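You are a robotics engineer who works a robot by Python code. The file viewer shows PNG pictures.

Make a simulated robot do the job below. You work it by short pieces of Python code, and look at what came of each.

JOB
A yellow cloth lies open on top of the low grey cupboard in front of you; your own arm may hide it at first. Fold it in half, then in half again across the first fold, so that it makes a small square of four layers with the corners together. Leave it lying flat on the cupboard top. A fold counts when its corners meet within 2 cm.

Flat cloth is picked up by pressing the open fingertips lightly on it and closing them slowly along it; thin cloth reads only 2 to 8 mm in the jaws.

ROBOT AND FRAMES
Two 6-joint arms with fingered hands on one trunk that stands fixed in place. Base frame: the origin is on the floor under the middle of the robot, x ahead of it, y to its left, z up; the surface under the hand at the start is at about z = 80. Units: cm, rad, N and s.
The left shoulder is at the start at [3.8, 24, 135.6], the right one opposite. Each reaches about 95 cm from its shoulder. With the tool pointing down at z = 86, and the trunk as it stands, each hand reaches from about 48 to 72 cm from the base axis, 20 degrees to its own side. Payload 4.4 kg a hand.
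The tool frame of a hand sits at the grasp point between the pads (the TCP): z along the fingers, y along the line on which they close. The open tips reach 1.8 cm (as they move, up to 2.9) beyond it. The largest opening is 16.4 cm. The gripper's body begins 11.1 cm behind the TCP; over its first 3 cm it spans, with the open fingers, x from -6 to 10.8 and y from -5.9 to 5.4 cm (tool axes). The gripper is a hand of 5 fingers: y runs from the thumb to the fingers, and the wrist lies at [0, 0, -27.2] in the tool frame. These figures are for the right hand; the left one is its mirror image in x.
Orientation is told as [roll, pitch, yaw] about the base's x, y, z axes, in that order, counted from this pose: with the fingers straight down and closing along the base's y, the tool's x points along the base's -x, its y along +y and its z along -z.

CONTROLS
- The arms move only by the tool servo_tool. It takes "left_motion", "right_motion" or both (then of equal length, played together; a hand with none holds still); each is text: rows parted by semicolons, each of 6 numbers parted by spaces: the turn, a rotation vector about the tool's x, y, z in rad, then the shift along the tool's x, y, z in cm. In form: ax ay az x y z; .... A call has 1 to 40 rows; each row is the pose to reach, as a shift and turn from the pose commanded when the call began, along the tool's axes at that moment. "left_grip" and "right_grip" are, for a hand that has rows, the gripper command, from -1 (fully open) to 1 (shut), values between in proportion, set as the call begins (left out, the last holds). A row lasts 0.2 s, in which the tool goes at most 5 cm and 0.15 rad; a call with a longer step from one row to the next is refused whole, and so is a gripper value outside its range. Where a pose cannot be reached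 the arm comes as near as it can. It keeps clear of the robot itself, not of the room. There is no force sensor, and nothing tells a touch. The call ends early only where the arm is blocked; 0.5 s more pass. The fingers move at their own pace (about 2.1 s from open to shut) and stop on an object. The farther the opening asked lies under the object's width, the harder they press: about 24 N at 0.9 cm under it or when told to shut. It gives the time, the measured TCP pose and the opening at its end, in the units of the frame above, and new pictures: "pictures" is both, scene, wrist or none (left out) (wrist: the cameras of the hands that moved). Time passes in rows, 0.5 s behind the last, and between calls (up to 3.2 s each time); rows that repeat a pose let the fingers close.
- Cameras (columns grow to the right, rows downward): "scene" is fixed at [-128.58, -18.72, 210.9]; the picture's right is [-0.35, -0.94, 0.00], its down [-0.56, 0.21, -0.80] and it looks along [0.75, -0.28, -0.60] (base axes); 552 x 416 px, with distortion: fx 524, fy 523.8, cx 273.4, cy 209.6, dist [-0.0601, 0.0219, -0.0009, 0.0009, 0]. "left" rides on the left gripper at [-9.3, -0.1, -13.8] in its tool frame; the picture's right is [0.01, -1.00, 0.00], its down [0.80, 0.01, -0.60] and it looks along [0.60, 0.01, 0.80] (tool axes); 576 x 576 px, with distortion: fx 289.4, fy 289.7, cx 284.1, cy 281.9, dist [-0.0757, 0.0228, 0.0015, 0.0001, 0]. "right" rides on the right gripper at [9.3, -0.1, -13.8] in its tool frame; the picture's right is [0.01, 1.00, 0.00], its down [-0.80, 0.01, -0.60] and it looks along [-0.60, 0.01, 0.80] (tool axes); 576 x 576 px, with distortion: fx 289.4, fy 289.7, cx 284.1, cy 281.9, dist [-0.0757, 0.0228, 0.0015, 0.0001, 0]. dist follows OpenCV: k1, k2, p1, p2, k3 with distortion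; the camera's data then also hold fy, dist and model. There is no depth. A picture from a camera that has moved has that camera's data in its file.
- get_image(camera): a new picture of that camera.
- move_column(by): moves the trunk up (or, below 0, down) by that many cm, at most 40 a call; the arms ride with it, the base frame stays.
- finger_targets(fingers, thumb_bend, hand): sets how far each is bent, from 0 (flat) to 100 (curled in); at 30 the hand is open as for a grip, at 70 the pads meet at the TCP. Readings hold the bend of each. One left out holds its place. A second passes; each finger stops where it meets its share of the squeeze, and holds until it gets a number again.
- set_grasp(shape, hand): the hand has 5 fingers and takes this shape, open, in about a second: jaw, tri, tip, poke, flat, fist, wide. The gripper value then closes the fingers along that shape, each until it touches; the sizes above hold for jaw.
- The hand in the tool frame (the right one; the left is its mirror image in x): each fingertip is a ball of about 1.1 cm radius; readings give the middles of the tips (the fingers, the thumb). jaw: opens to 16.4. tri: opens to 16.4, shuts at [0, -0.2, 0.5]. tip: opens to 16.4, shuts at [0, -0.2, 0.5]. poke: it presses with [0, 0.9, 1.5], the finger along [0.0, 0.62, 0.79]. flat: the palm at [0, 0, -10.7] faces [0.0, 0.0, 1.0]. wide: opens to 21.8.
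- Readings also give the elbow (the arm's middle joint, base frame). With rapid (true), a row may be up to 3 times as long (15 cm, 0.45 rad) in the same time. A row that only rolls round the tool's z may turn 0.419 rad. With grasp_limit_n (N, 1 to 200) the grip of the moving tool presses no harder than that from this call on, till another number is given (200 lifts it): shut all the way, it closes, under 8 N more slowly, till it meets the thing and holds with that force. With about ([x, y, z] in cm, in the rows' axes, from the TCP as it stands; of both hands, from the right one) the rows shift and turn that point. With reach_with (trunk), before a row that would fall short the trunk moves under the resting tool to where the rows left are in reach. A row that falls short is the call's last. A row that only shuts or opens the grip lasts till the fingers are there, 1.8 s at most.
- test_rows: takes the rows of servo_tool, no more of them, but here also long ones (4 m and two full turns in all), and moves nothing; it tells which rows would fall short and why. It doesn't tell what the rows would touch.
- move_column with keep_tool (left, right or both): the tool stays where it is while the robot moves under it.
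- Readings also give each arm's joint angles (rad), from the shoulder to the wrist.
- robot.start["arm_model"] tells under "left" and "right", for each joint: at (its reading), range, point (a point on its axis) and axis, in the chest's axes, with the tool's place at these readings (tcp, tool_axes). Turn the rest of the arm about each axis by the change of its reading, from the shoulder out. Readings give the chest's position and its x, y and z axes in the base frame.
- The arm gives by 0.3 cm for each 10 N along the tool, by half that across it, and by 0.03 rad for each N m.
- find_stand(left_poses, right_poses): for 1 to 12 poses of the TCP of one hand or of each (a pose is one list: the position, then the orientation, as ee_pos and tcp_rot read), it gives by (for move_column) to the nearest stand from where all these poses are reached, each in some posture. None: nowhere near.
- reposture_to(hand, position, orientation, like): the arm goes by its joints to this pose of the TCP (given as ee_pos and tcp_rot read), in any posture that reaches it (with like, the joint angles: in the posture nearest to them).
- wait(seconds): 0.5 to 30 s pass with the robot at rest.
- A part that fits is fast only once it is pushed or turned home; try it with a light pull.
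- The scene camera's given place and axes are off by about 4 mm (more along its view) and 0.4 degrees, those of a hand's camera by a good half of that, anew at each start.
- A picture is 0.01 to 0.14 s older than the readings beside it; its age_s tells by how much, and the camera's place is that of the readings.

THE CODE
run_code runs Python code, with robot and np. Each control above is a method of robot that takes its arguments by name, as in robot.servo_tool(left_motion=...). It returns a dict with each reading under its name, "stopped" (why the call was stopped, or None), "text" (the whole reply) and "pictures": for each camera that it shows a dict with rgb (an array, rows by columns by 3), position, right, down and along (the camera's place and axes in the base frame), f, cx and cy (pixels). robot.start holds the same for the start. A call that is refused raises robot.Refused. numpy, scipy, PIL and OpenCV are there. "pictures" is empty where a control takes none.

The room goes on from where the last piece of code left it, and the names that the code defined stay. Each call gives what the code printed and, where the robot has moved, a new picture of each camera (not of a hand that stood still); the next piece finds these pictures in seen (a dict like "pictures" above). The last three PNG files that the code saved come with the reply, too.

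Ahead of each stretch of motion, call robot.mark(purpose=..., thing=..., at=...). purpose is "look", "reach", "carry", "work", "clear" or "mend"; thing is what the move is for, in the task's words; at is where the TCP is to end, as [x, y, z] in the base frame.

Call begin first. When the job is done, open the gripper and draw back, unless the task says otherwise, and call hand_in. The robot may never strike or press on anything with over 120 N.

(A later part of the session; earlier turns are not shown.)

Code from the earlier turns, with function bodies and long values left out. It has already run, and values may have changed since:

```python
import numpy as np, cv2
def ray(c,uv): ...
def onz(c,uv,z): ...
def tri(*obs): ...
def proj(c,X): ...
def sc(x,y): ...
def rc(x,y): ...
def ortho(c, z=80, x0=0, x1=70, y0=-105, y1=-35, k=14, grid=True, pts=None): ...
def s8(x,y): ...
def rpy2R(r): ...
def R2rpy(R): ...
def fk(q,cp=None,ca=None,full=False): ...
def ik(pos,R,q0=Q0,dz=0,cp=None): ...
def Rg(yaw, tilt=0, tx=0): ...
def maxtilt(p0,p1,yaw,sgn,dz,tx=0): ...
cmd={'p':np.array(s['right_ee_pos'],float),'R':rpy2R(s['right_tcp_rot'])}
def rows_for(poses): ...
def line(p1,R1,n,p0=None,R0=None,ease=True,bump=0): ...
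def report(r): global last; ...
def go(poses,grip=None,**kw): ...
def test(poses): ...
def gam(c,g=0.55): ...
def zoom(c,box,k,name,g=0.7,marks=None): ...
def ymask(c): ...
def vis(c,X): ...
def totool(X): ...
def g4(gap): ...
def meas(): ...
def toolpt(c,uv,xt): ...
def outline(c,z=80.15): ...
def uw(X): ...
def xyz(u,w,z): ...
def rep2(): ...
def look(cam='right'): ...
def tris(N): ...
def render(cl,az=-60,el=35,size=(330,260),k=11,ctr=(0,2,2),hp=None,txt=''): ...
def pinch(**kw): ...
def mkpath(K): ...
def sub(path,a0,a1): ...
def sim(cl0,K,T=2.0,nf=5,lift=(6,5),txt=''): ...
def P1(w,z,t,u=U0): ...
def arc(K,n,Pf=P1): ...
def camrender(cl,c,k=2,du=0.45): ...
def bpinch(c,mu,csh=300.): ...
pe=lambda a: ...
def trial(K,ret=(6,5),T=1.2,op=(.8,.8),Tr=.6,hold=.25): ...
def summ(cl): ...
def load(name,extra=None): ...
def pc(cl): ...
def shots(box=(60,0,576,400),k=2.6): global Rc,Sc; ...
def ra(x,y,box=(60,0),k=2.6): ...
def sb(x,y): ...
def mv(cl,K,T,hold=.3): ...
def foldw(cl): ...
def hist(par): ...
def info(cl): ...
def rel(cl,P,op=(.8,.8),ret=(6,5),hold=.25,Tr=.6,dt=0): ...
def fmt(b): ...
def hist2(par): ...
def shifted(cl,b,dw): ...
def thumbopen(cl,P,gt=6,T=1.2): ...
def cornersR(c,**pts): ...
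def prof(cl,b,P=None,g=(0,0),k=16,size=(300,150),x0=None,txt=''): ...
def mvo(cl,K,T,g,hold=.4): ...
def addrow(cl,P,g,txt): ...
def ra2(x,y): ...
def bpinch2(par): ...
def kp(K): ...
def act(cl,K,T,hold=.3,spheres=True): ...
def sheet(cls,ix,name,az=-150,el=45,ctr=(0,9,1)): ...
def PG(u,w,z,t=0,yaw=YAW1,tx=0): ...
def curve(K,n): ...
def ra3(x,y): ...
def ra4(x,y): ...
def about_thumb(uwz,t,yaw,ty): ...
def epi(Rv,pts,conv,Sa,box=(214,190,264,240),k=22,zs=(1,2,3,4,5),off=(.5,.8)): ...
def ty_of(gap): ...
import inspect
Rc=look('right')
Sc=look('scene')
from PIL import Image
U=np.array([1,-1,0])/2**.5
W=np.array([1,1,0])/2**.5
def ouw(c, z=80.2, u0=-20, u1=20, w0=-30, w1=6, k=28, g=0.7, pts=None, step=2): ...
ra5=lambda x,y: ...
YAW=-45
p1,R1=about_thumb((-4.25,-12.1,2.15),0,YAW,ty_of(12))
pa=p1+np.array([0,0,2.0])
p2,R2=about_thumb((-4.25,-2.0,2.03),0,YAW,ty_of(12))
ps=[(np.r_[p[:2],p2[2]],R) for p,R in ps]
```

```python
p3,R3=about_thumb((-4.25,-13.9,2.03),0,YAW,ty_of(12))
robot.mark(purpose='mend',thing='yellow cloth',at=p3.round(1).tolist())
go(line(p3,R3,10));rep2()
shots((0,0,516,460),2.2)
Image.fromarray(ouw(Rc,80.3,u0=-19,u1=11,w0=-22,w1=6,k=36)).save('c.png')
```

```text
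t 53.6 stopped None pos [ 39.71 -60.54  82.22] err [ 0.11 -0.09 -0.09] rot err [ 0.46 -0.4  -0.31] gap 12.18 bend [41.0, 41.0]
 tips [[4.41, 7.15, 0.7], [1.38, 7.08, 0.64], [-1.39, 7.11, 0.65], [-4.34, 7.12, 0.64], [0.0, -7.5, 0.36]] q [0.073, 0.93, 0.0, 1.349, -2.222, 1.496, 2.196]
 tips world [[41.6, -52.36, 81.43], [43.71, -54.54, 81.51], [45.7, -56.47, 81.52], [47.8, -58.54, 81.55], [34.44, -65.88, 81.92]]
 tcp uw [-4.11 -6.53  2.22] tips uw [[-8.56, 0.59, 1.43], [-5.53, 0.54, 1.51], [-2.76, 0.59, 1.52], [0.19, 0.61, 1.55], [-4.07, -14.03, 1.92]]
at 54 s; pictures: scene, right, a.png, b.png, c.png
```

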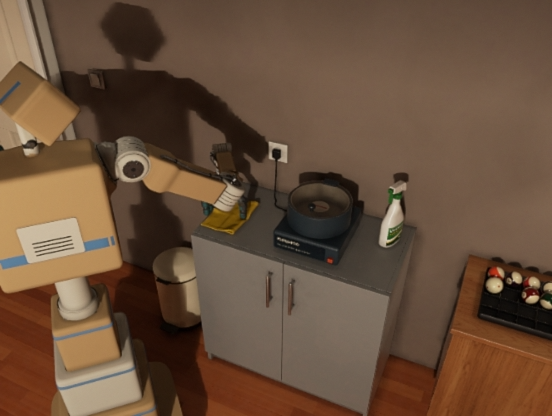

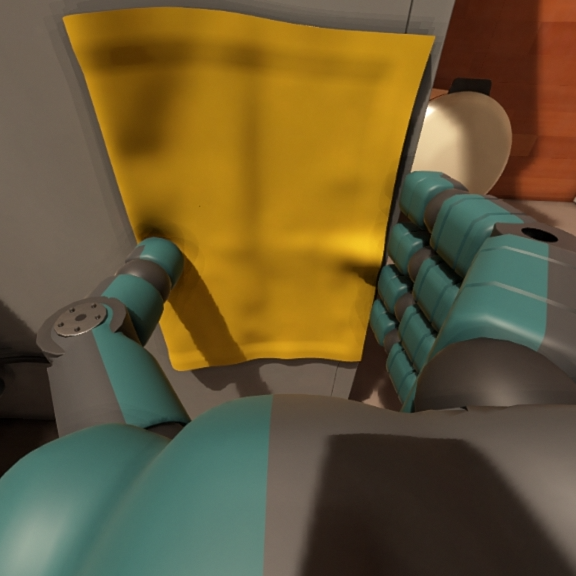

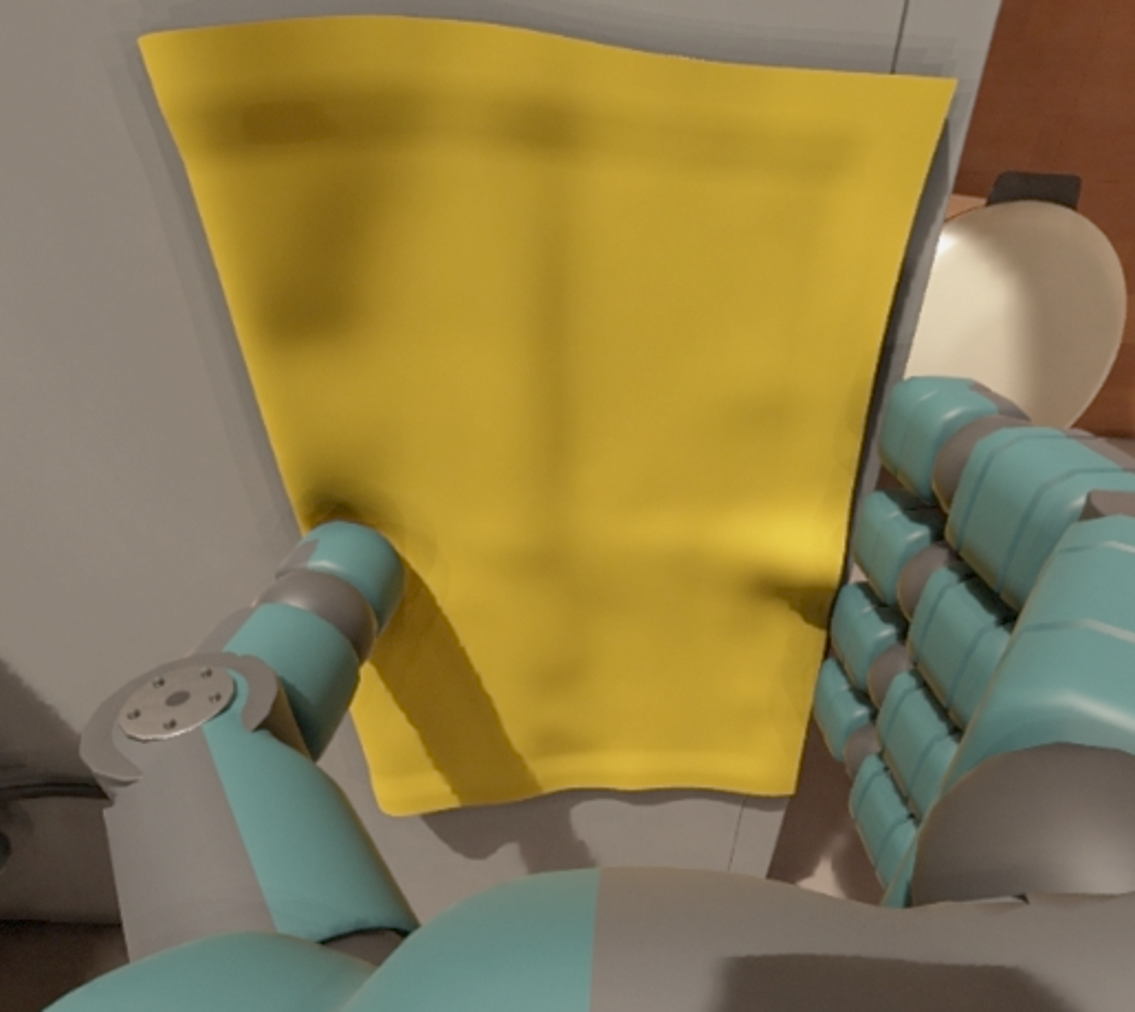

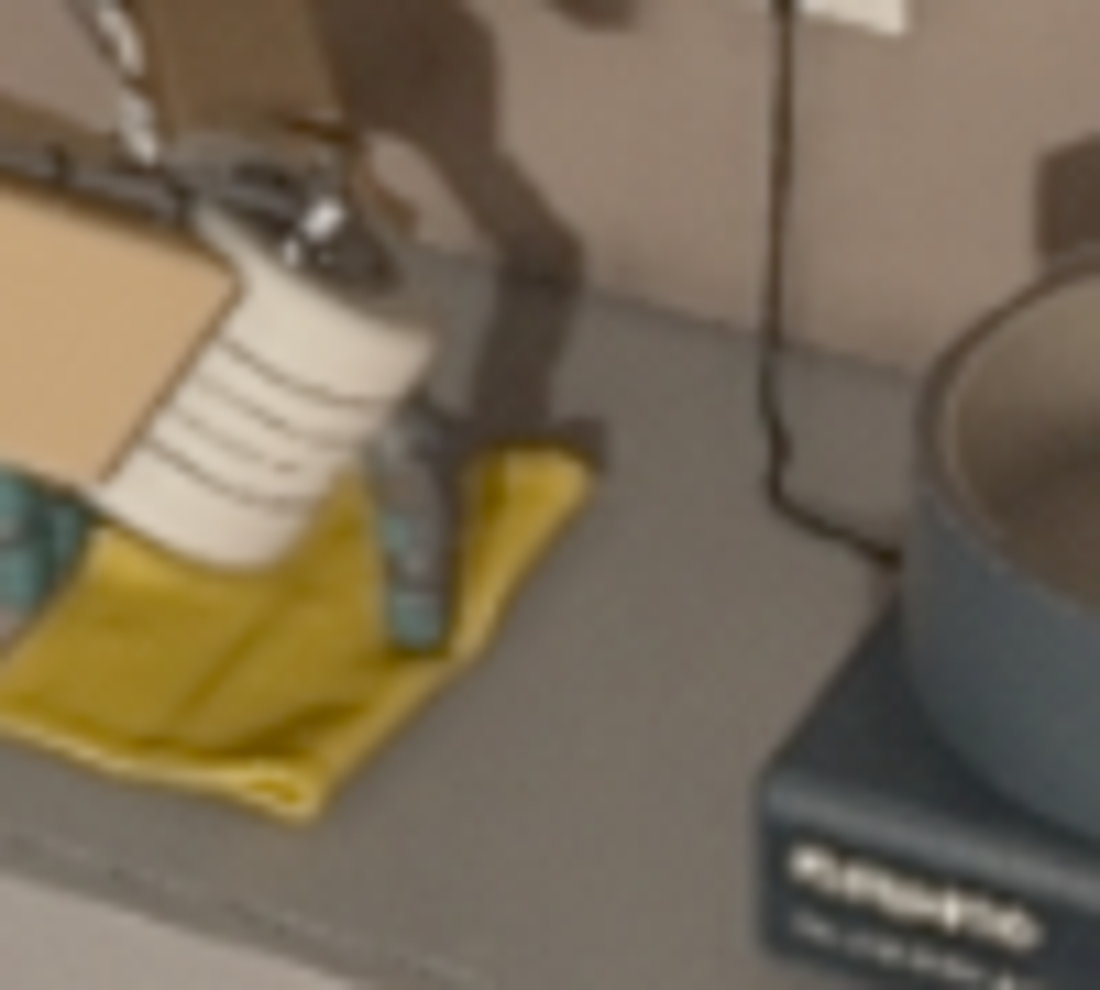

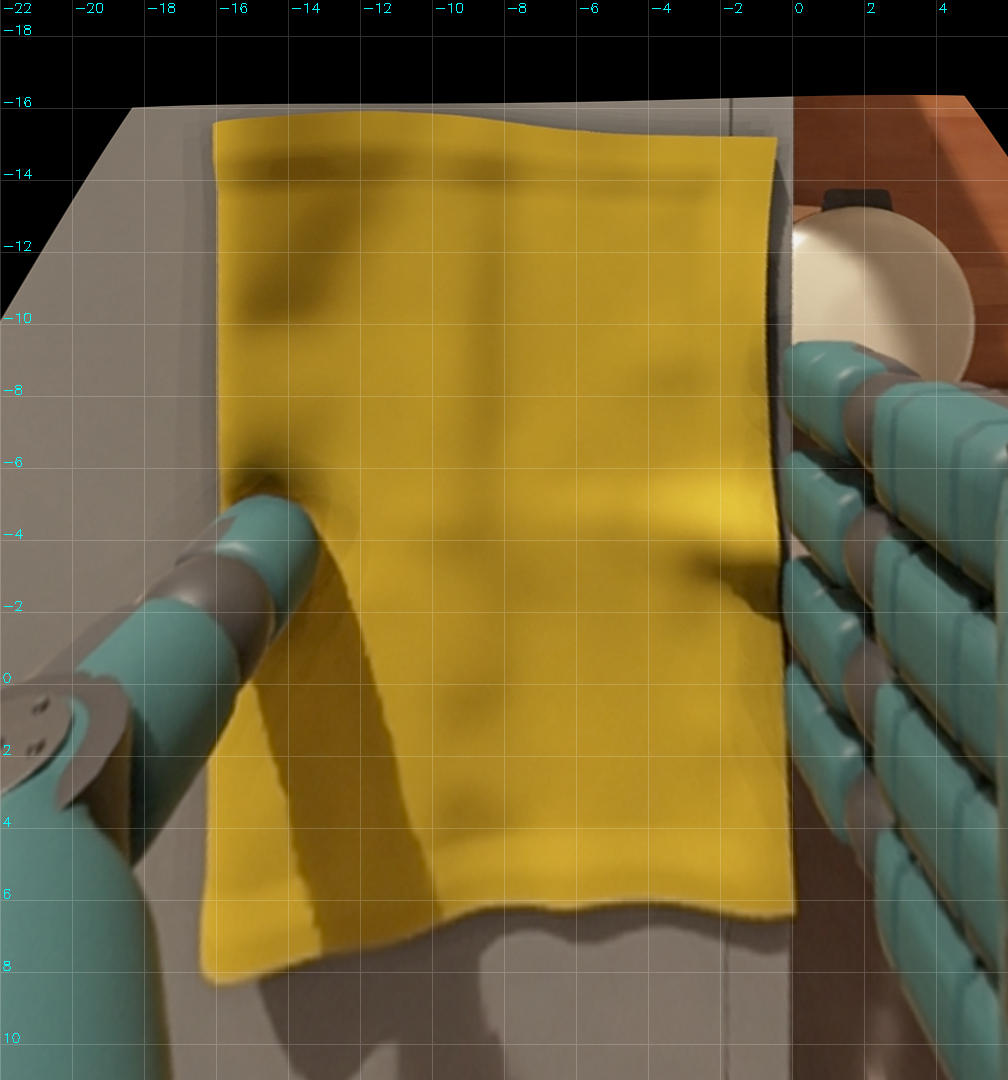

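```python
R54=Rc;S54=Sc
p=cmd['p']+np.array([0,0,2.2])
robot.mark(purpose='mend',thing='yellow cloth',at=xyz(-4.6,-11,4.2).round(1).tolist())
go([(cmd['p']+np.array([0,0,1.0]),cmd['R']),(p-0.4*W-0.15*U,cmd['R'])]);rep2()
shots((0,0,516,460),2.2)
Image.fromarray(ouw(Rc,80.3,u0=-19,u1=11,w0=-22,w1=6,k=36)).save('c.png')
```

```text
t 54.5 stopped None pos [ 39.06 -60.57  84.4 ] err [-0.15  0.06 -0.11] rot err [ 0.17 -0.34 -0.31] gap 12.18 bend [41.0, 41.0]
 tips [[4.41, 7.15, 0.7], [1.38, 7.08, 0.64], [-1.39, 7.11, 0.65], [-4.34, 7.12, 0.64], [0.0, -7.5, 0.36]] q [0.045, 0.984, 0.0, 1.408, -2.164, 1.51, 2.231]
 tips world [[40.95, -52.39, 83.65], [43.06, -54.57, 83.73], [45.05, -56.5, 83.74], [47.15, -58.56, 83.76], [33.79, -65.9, 84.06]]
 tcp uw [-4.55 -7.01  4.4 ] tips uw [[-9.0, 0.12, 3.65], [-5.97, 0.06, 3.73], [-3.2, 0.11, 3.74], [-0.25, 0.13, 3.76], [-4.51, -14.51, 4.06]]
at 54 s; pictures: scene, right, a.png, b.png, c.png
```

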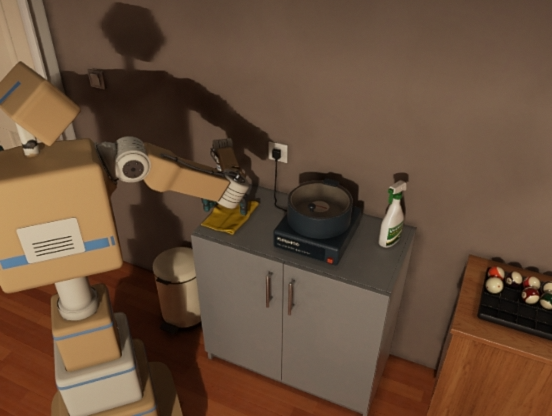

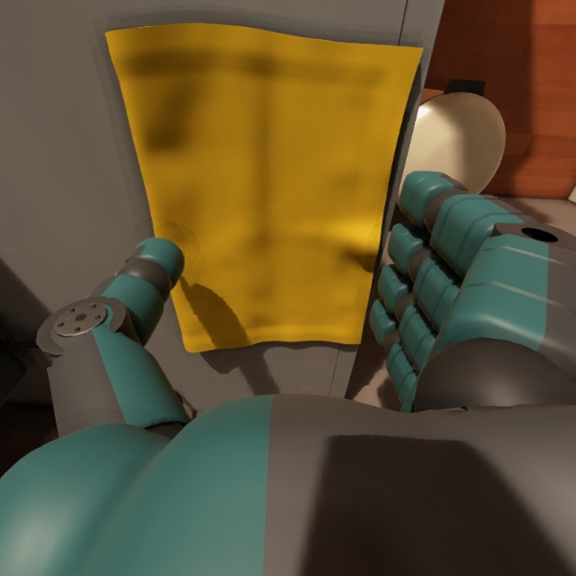

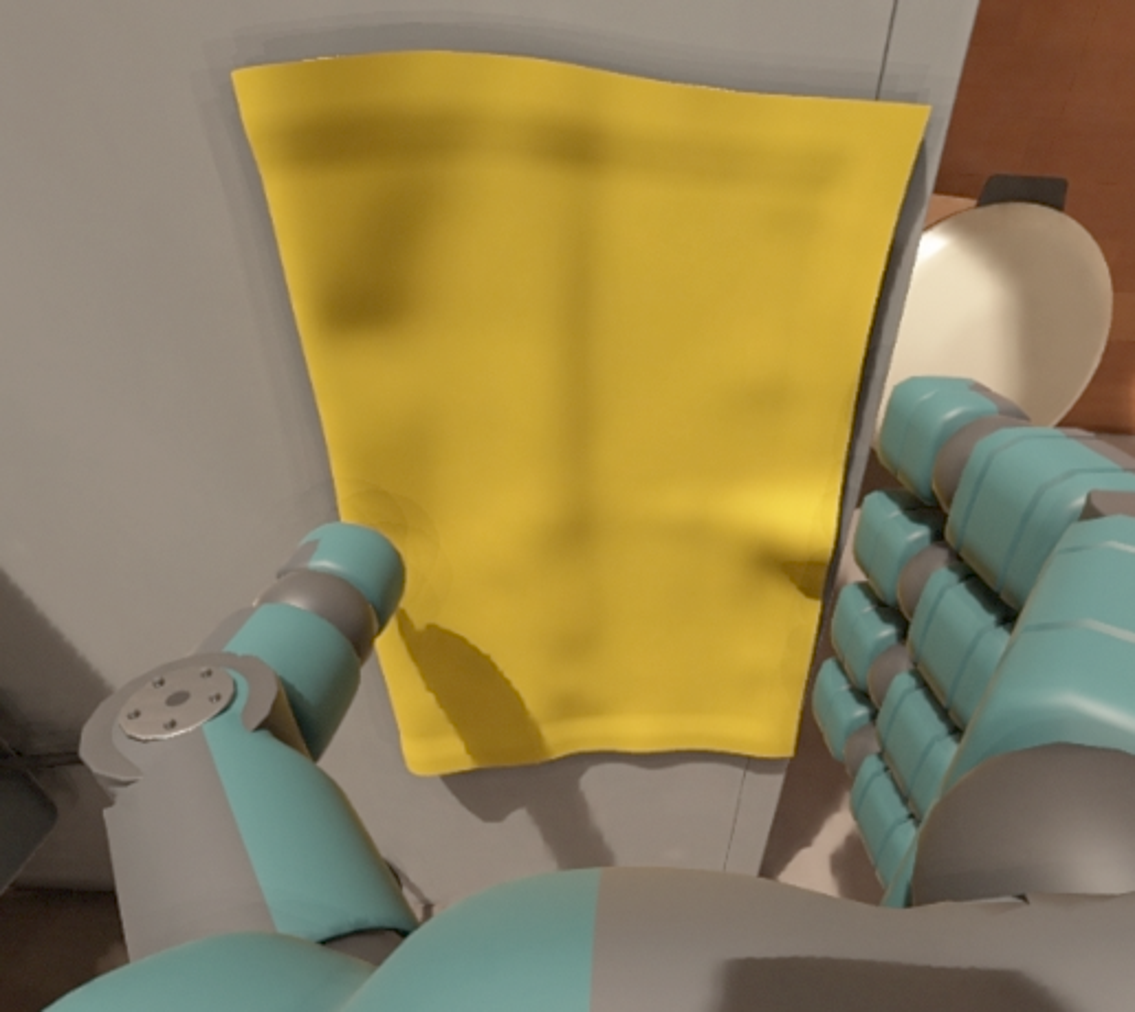

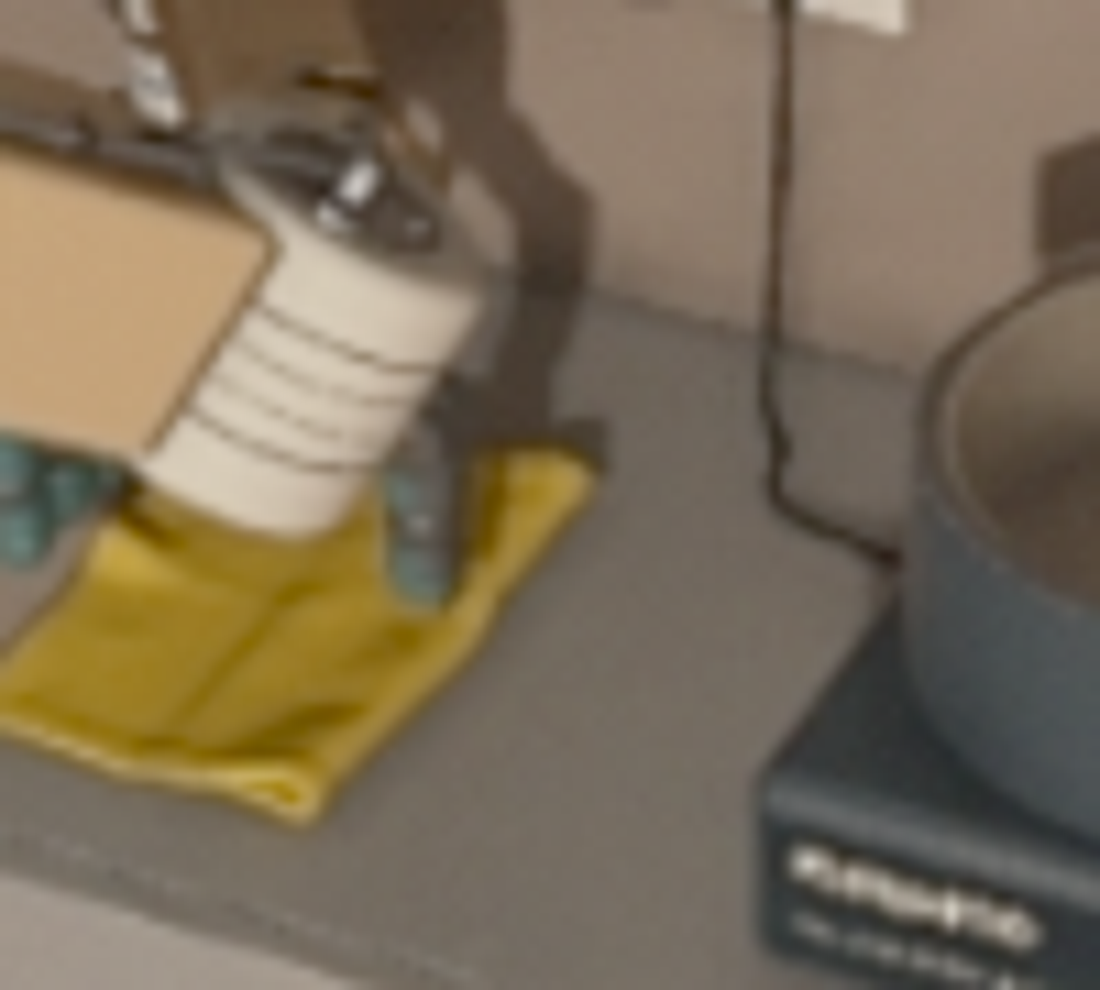

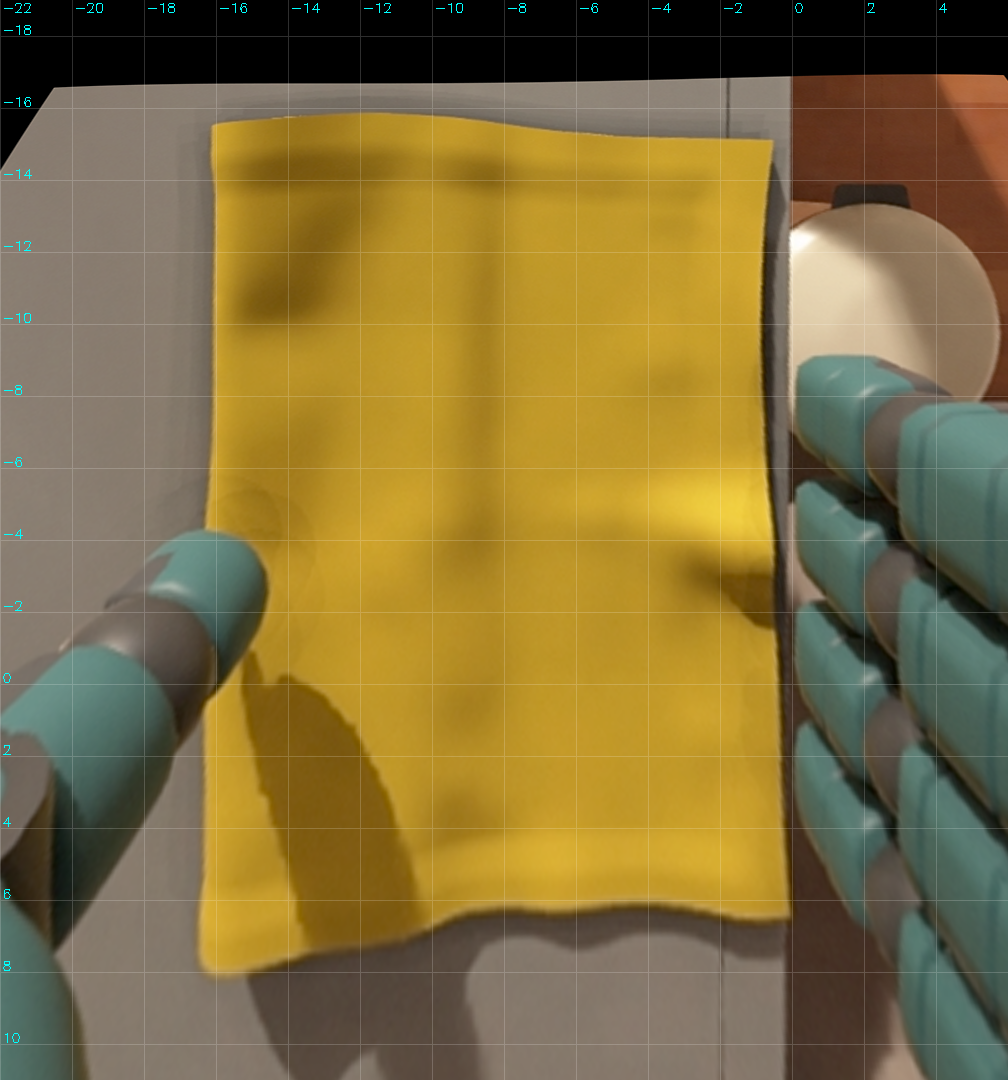

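```python
R55=Rc;S55=Sc
YAW=-43.7
pg,Rg1=PG(-4.5,-10.2,1.98,1.9,YAW)
robot.mark(purpose='reach',thing='yellow cloth',at=pg.round(1).tolist())
ph=pg+np.array([0,0,1.9])
go(line(ph,Rg1,6),grip=g4(3.0));rep2()
shots((0,0,516,460),2.2)
```

```text
t 56.1 stopped None pos [ 36.65 -62.96  83.61] err [-0.19 -0.1  -0.27] rot err [-0.07 -0.05  0.19] gap 3.73 bend [62.0, 60.0]
 tips [[4.31, 2.82, 0.77], [1.42, 2.84, 0.74], [-1.39, 2.78, 0.74], [-4.34, 2.78, 0.72], [-0.01, -3.41, 0.28]] q [0.002, 1.018, 0.0, 1.384, -2.145, 1.478, 2.182]
 tips world [[35.48, -57.96, 82.75], [37.58, -59.95, 82.78], [39.56, -61.94, 82.78], [41.69, -63.98, 82.81], [34.29, -65.43, 83.44]]
 tcp uw [ -4.57 -10.4    3.61] tips uw [[-8.93, -7.69, 2.75], [-6.04, -7.61, 2.78], [-3.23, -7.62, 2.78], [-0.28, -7.56, 2.81], [-4.49, -13.82, 3.44]]
at 56 s; pictures: scene, right, a.png, b.png
```

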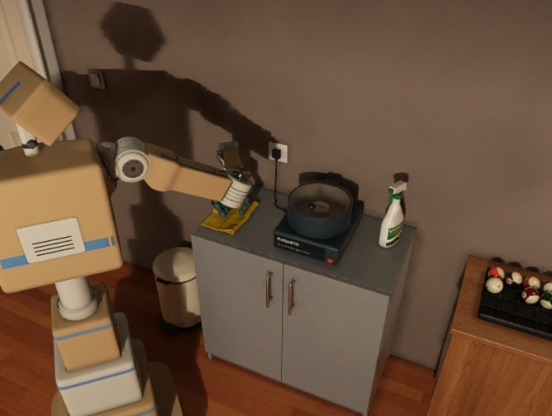

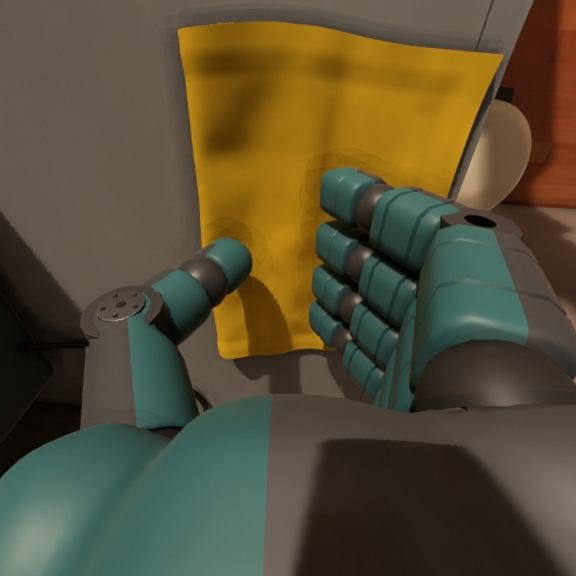

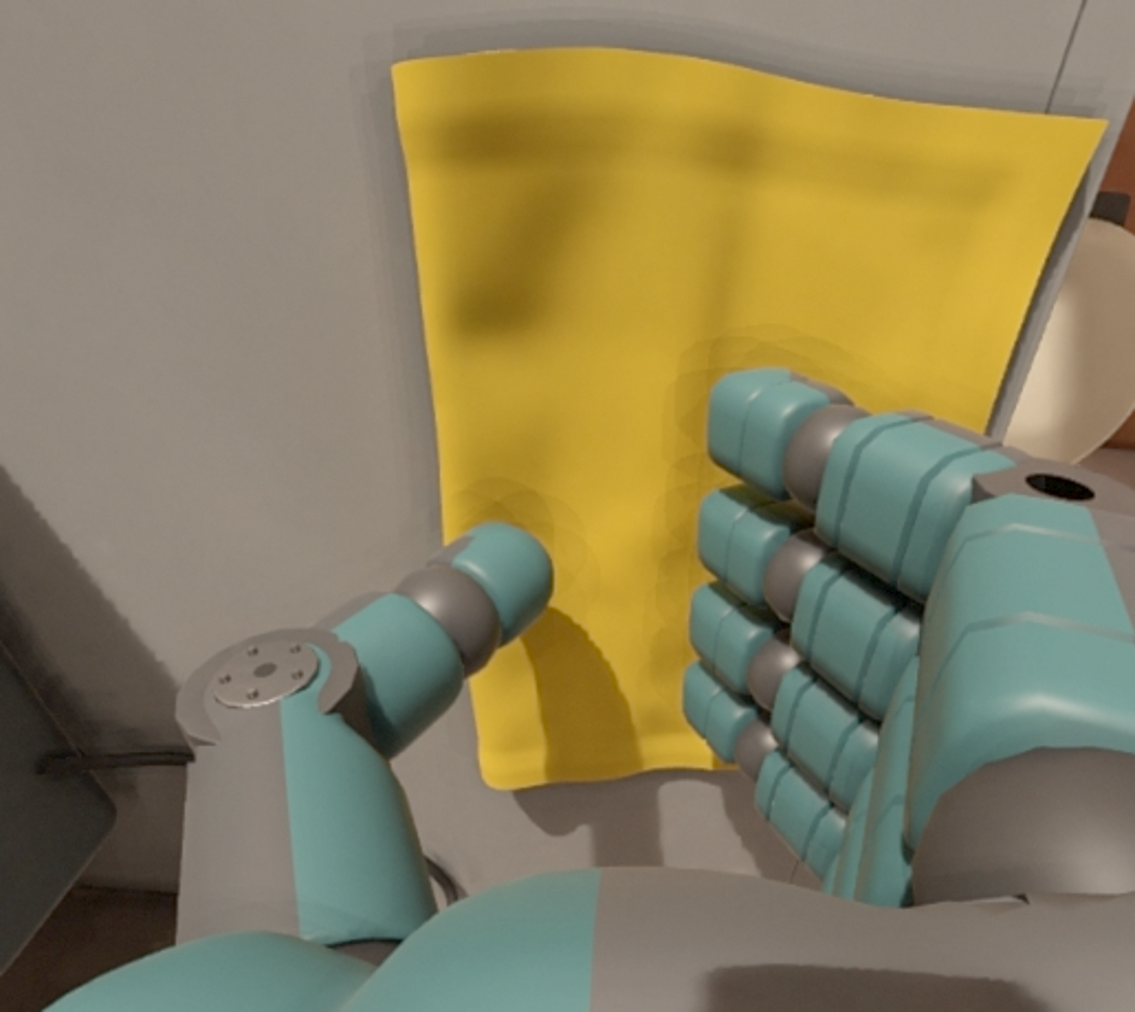

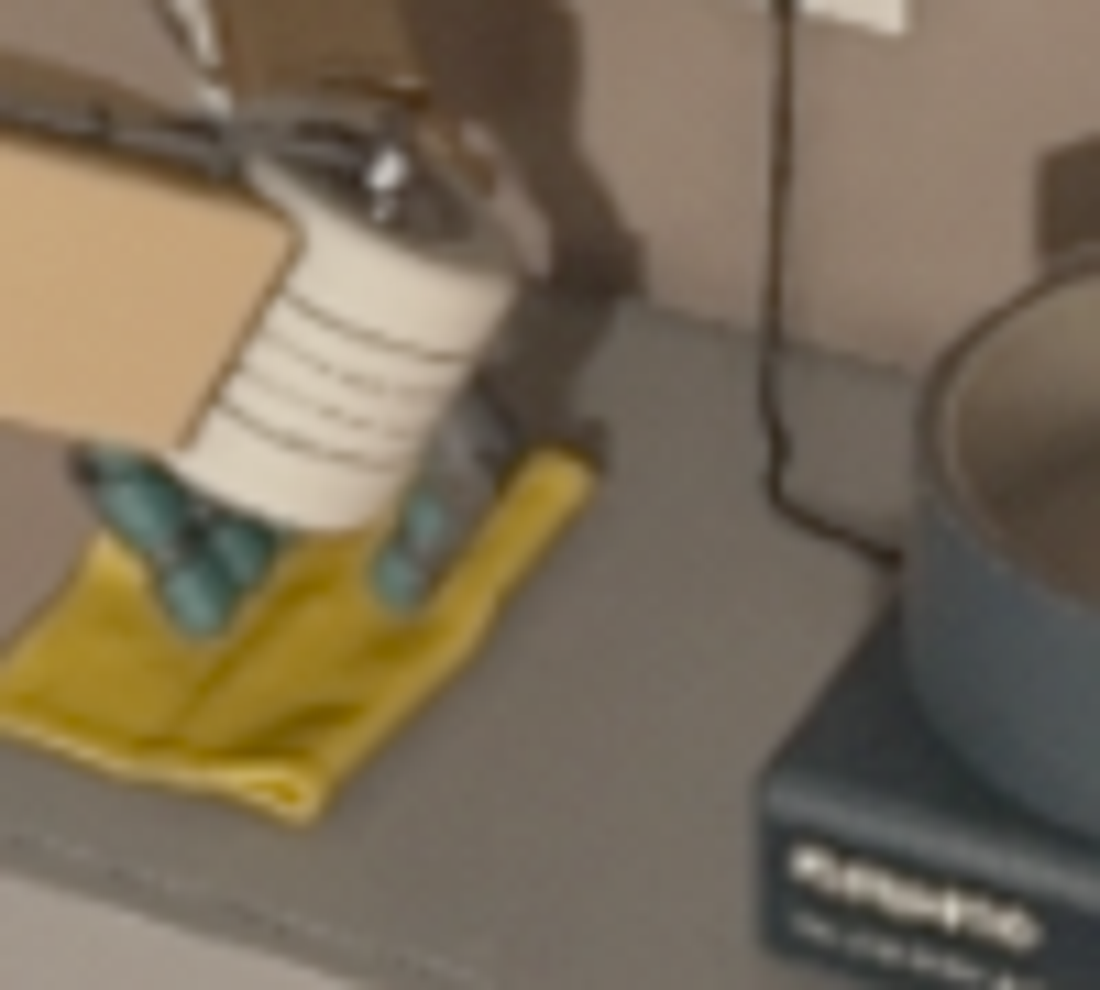

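```python
pg,Rg1=PG(-4.5,-10.07,2.12,1.3,YAW)
go([(pg+np.array([0,0,z]),Rg1) for z in (.9,.3,0)]);rep2()
shots((0,0,516,460),2.2)
```

```text
t 57.4 stopped None pos [ 36.87 -63.04  82.32] err [-0.06 -0.27  0.2 ] rot err [ 0.36 -0.52 -0.31] gap 2.98 bend [63.0, 63.0]
 tips [[4.28, 2.6, 0.66], [1.43, 2.65, 0.58], [-1.36, 2.63, 0.6], [-4.31, 2.52, 0.6], [-0.04, -2.83, 0.35]] q [0.012, 0.984, 0.0, 1.349, -2.176, 1.459, 2.149]
 tips world [[35.54, -58.23, 81.55], [37.64, -60.15, 81.65], [39.66, -62.08, 81.66], [41.73, -64.19, 81.69], [34.95, -65.13, 82.05]]
 tcp uw [ -4.35 -10.3    2.32] tips uw [[-8.7, -7.85, 1.55], [-5.85, -7.71, 1.65], [-3.06, -7.65, 1.66], [-0.11, -7.68, 1.69], [-4.23, -13.14, 2.05]]
at 57 s; pictures: scene, right, a.png, b.png
```

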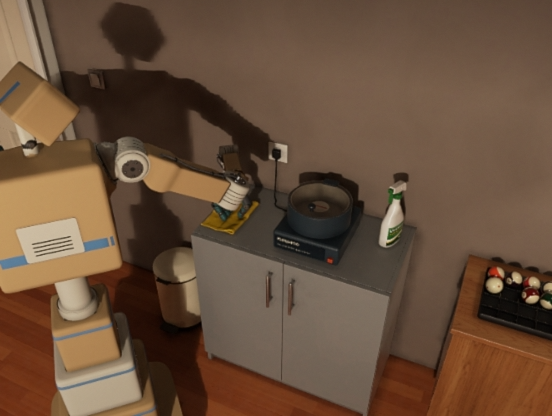

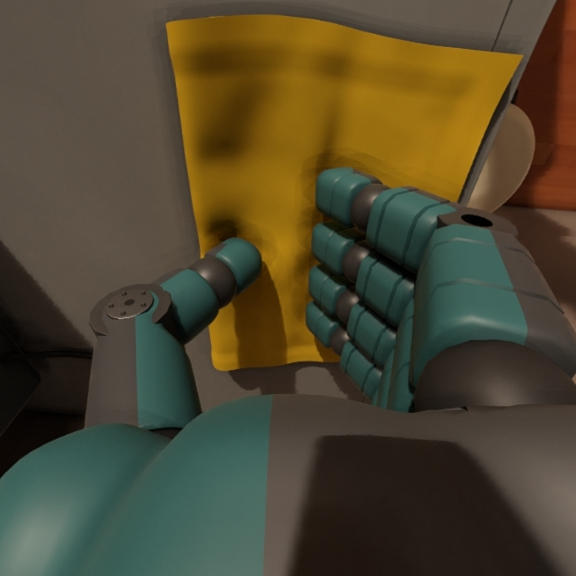

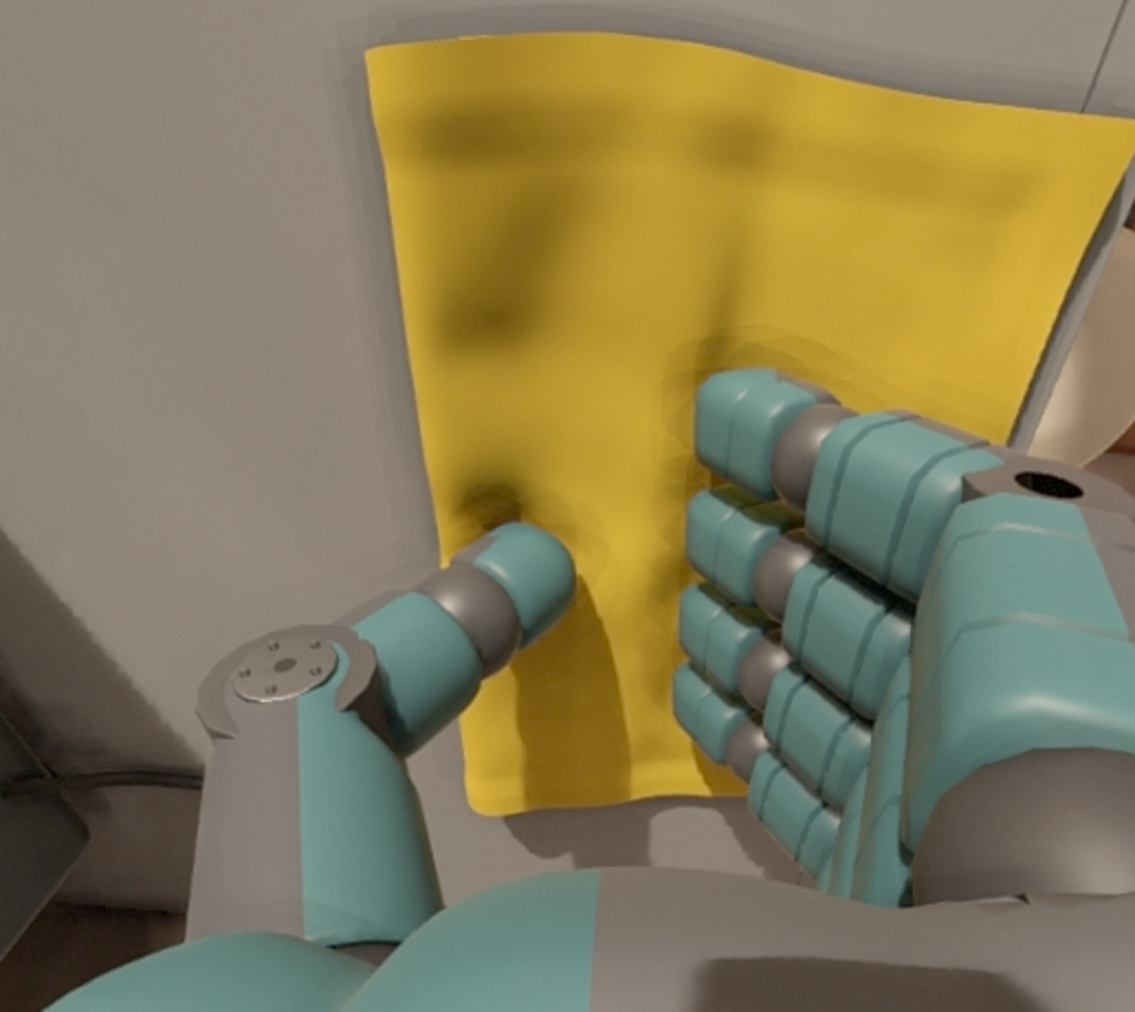

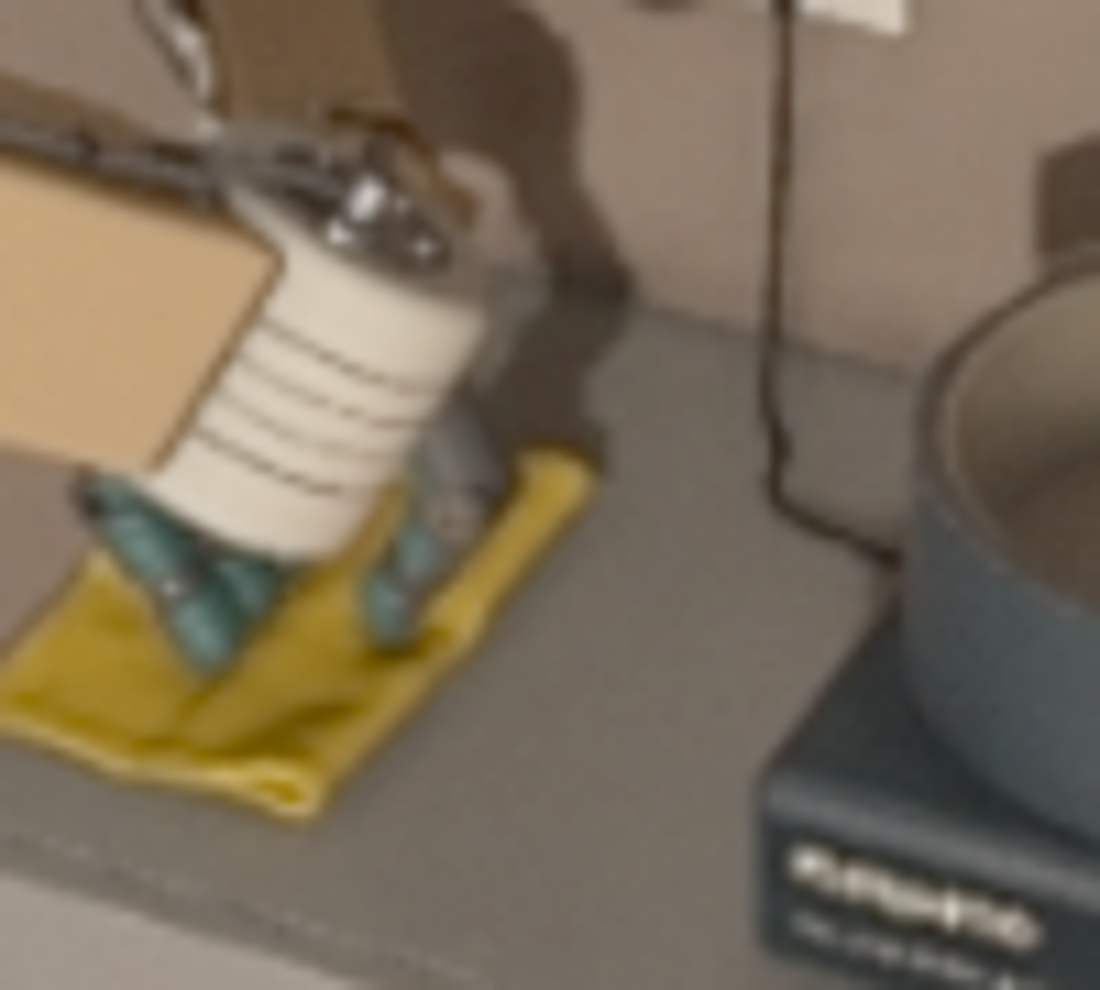

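```python
robot.mark(purpose='work',thing='yellow cloth',at=pg.round(1).tolist())
go([(pg,Rg1)]*6,grip=1,grasp_limit_n=7);rep2()
shots((60,0,476,400),2.7)
```

```text
t 59.1 stopped None pos [ 36.94 -62.86  82.31] err [ 0.01 -0.09  0.19] rot err [ 0.59 -0.64 -0.31] gap 0.35 bend [71.0, 66.0]
 tips [[4.32, 0.71, 0.78], [1.39, 0.69, 0.75], [-1.33, 0.62, 0.63], [-4.28, 0.73, 0.65], [-0.01, -2.46, 0.27]] q [0.014, 0.984, 0.0, 1.349, -2.182, 1.461, 2.15]
 tips world [[34.28, -59.4, 81.46], [36.39, -61.43, 81.52], [38.32, -63.34, 81.67], [40.54, -65.29, 81.68], [35.25, -64.66, 82.12]]
 tcp uw [ -4.43 -10.13   2.31] tips uw [[-8.76, -9.56, 1.46], [-5.83, -9.5, 1.52], [-3.11, -9.49, 1.67], [-0.17, -9.3, 1.68], [-4.35, -12.59, 2.12]]
at 59 s; pictures: scene, right, a.png, b.png
```

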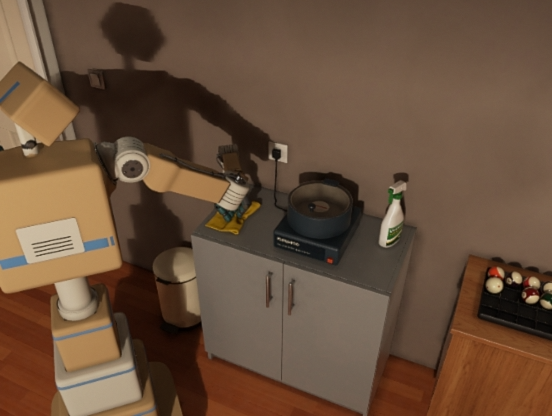

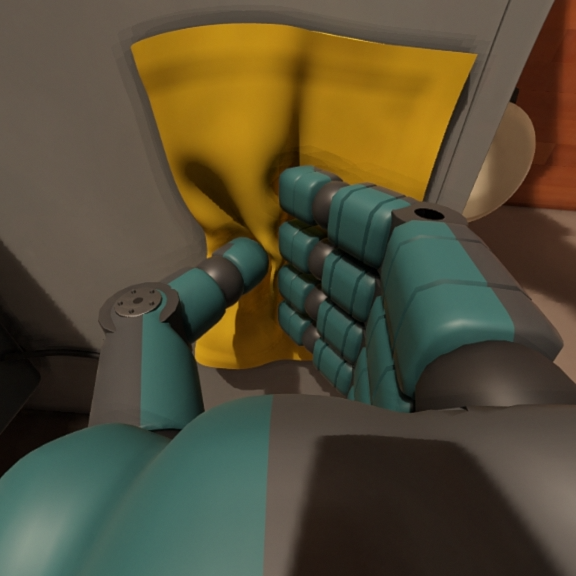

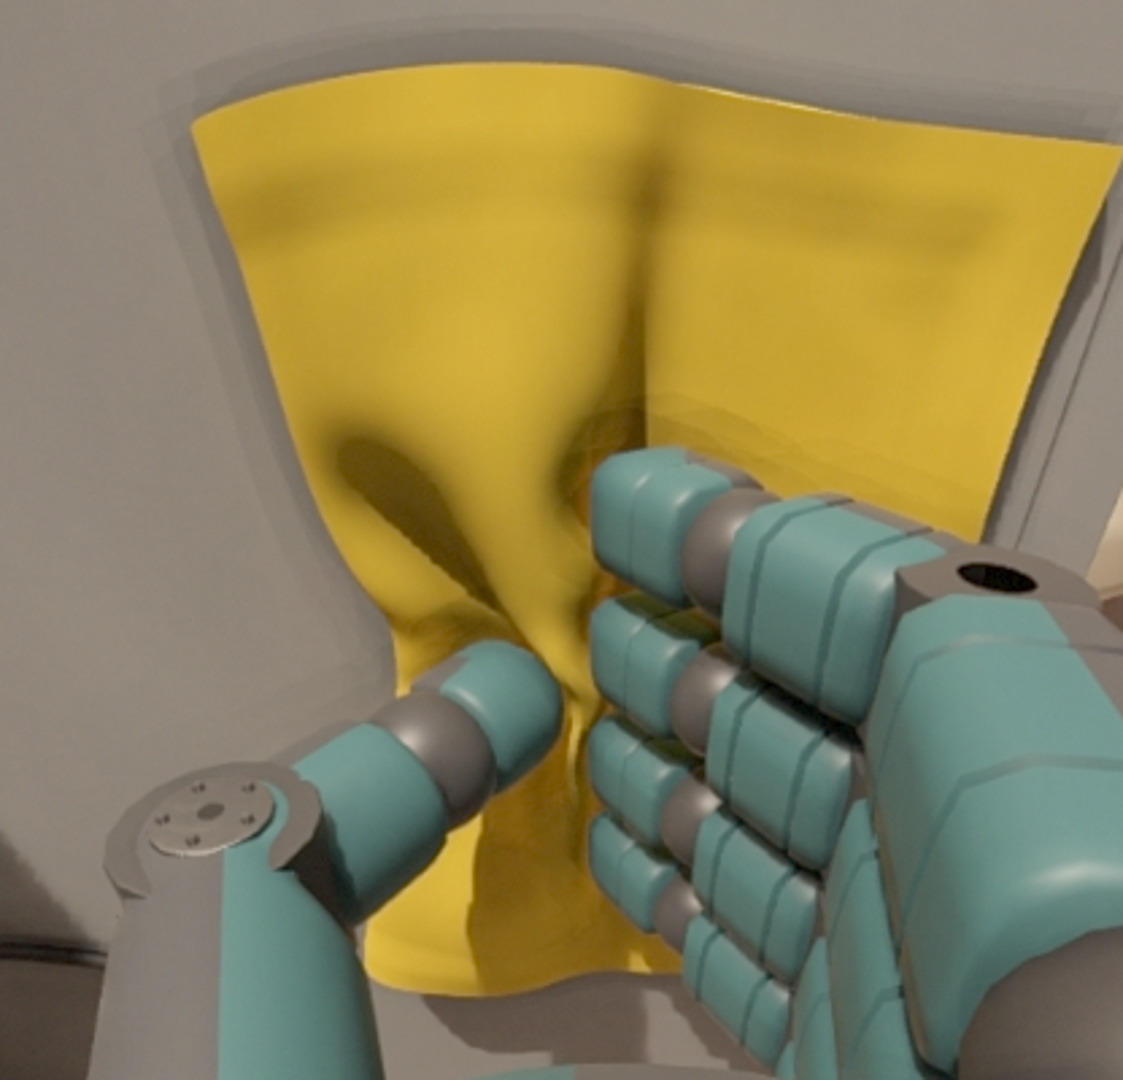

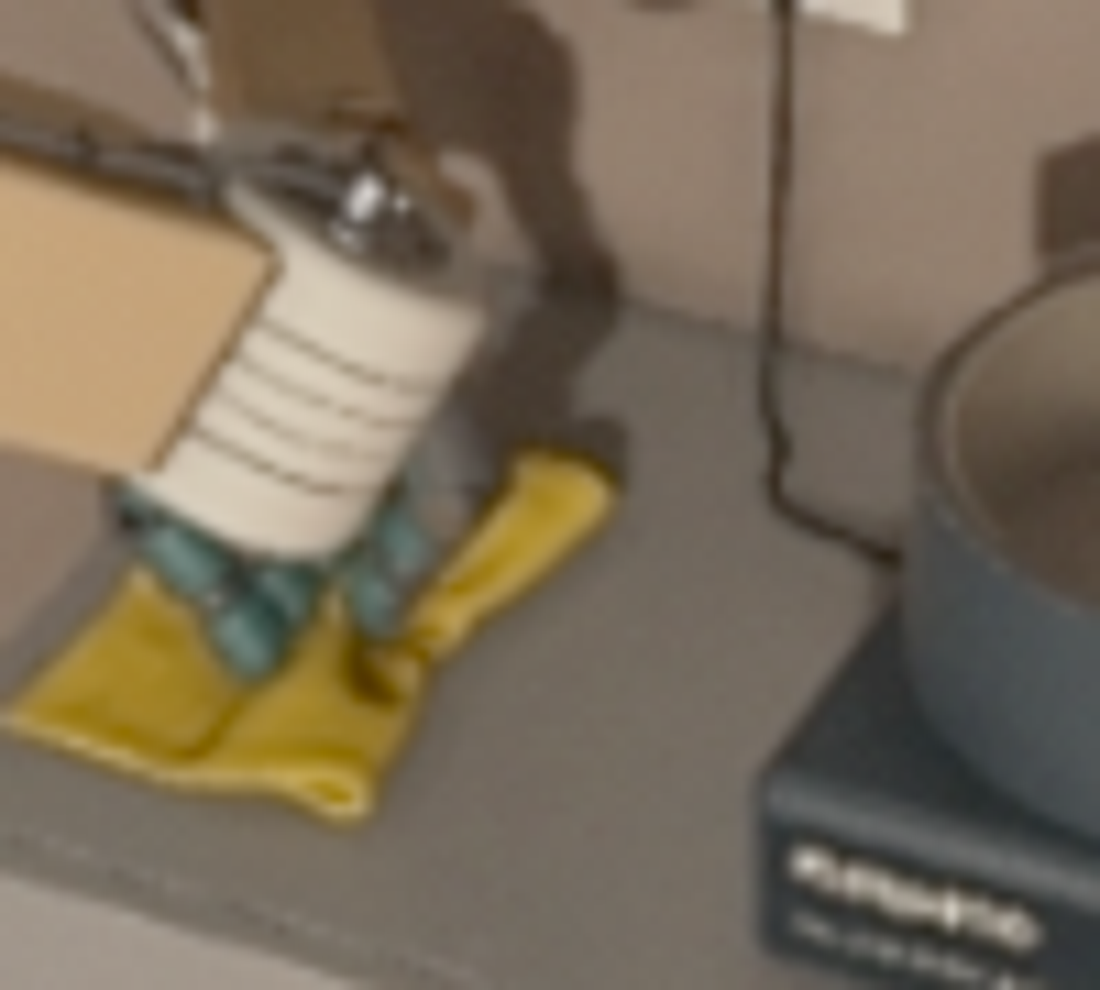

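```python
R59=Rc;S59=Sc
K=[(-4.5,-10.07,2.12,1.3,YAW),(-4.5,-10.2,4.0,1,YAW),(-4.5,-11.0,7.0,0,YAW)]
ps=curve(K,6)
robot.mark(purpose='work',thing='yellow cloth',at=ps[-1][0].round(1).tolist())
go(ps);rep2()
shots((60,0,476,400),2.7)
```

```text
t 60.9 stopped None pos [ 36.2  -63.42  86.64] err [-0.07  0.01 -0.36] rot err [ 0.29 -0.17  0.07] gap 0.2 bend [71.0, 67.0]
 tips [[4.32, 0.71, 0.78], [1.39, 0.69, 0.75], [-1.33, 0.62, 0.63], [-4.28, 0.73, 0.65], [-0.03, -1.98, 0.28]] q [-0.049, 1.117, 0.0, 1.442, -2.021, 1.457, 2.203]
 tips world [[33.57, -59.92, 85.84], [35.67, -61.96, 85.88], [37.59, -63.9, 86.01], [39.79, -65.86, 86.0], [34.85, -64.87, 86.37]]
 tcp uw [ -4.56 -11.05   6.64] tips uw [[-8.89, -10.43, 5.84], [-5.96, -10.39, 5.88], [-3.24, -10.4, 6.01], [-0.29, -10.23, 6.0], [-4.48, -13.03, 6.37]]
at 61 s; pictures: scene, right, a.png, b.png
```

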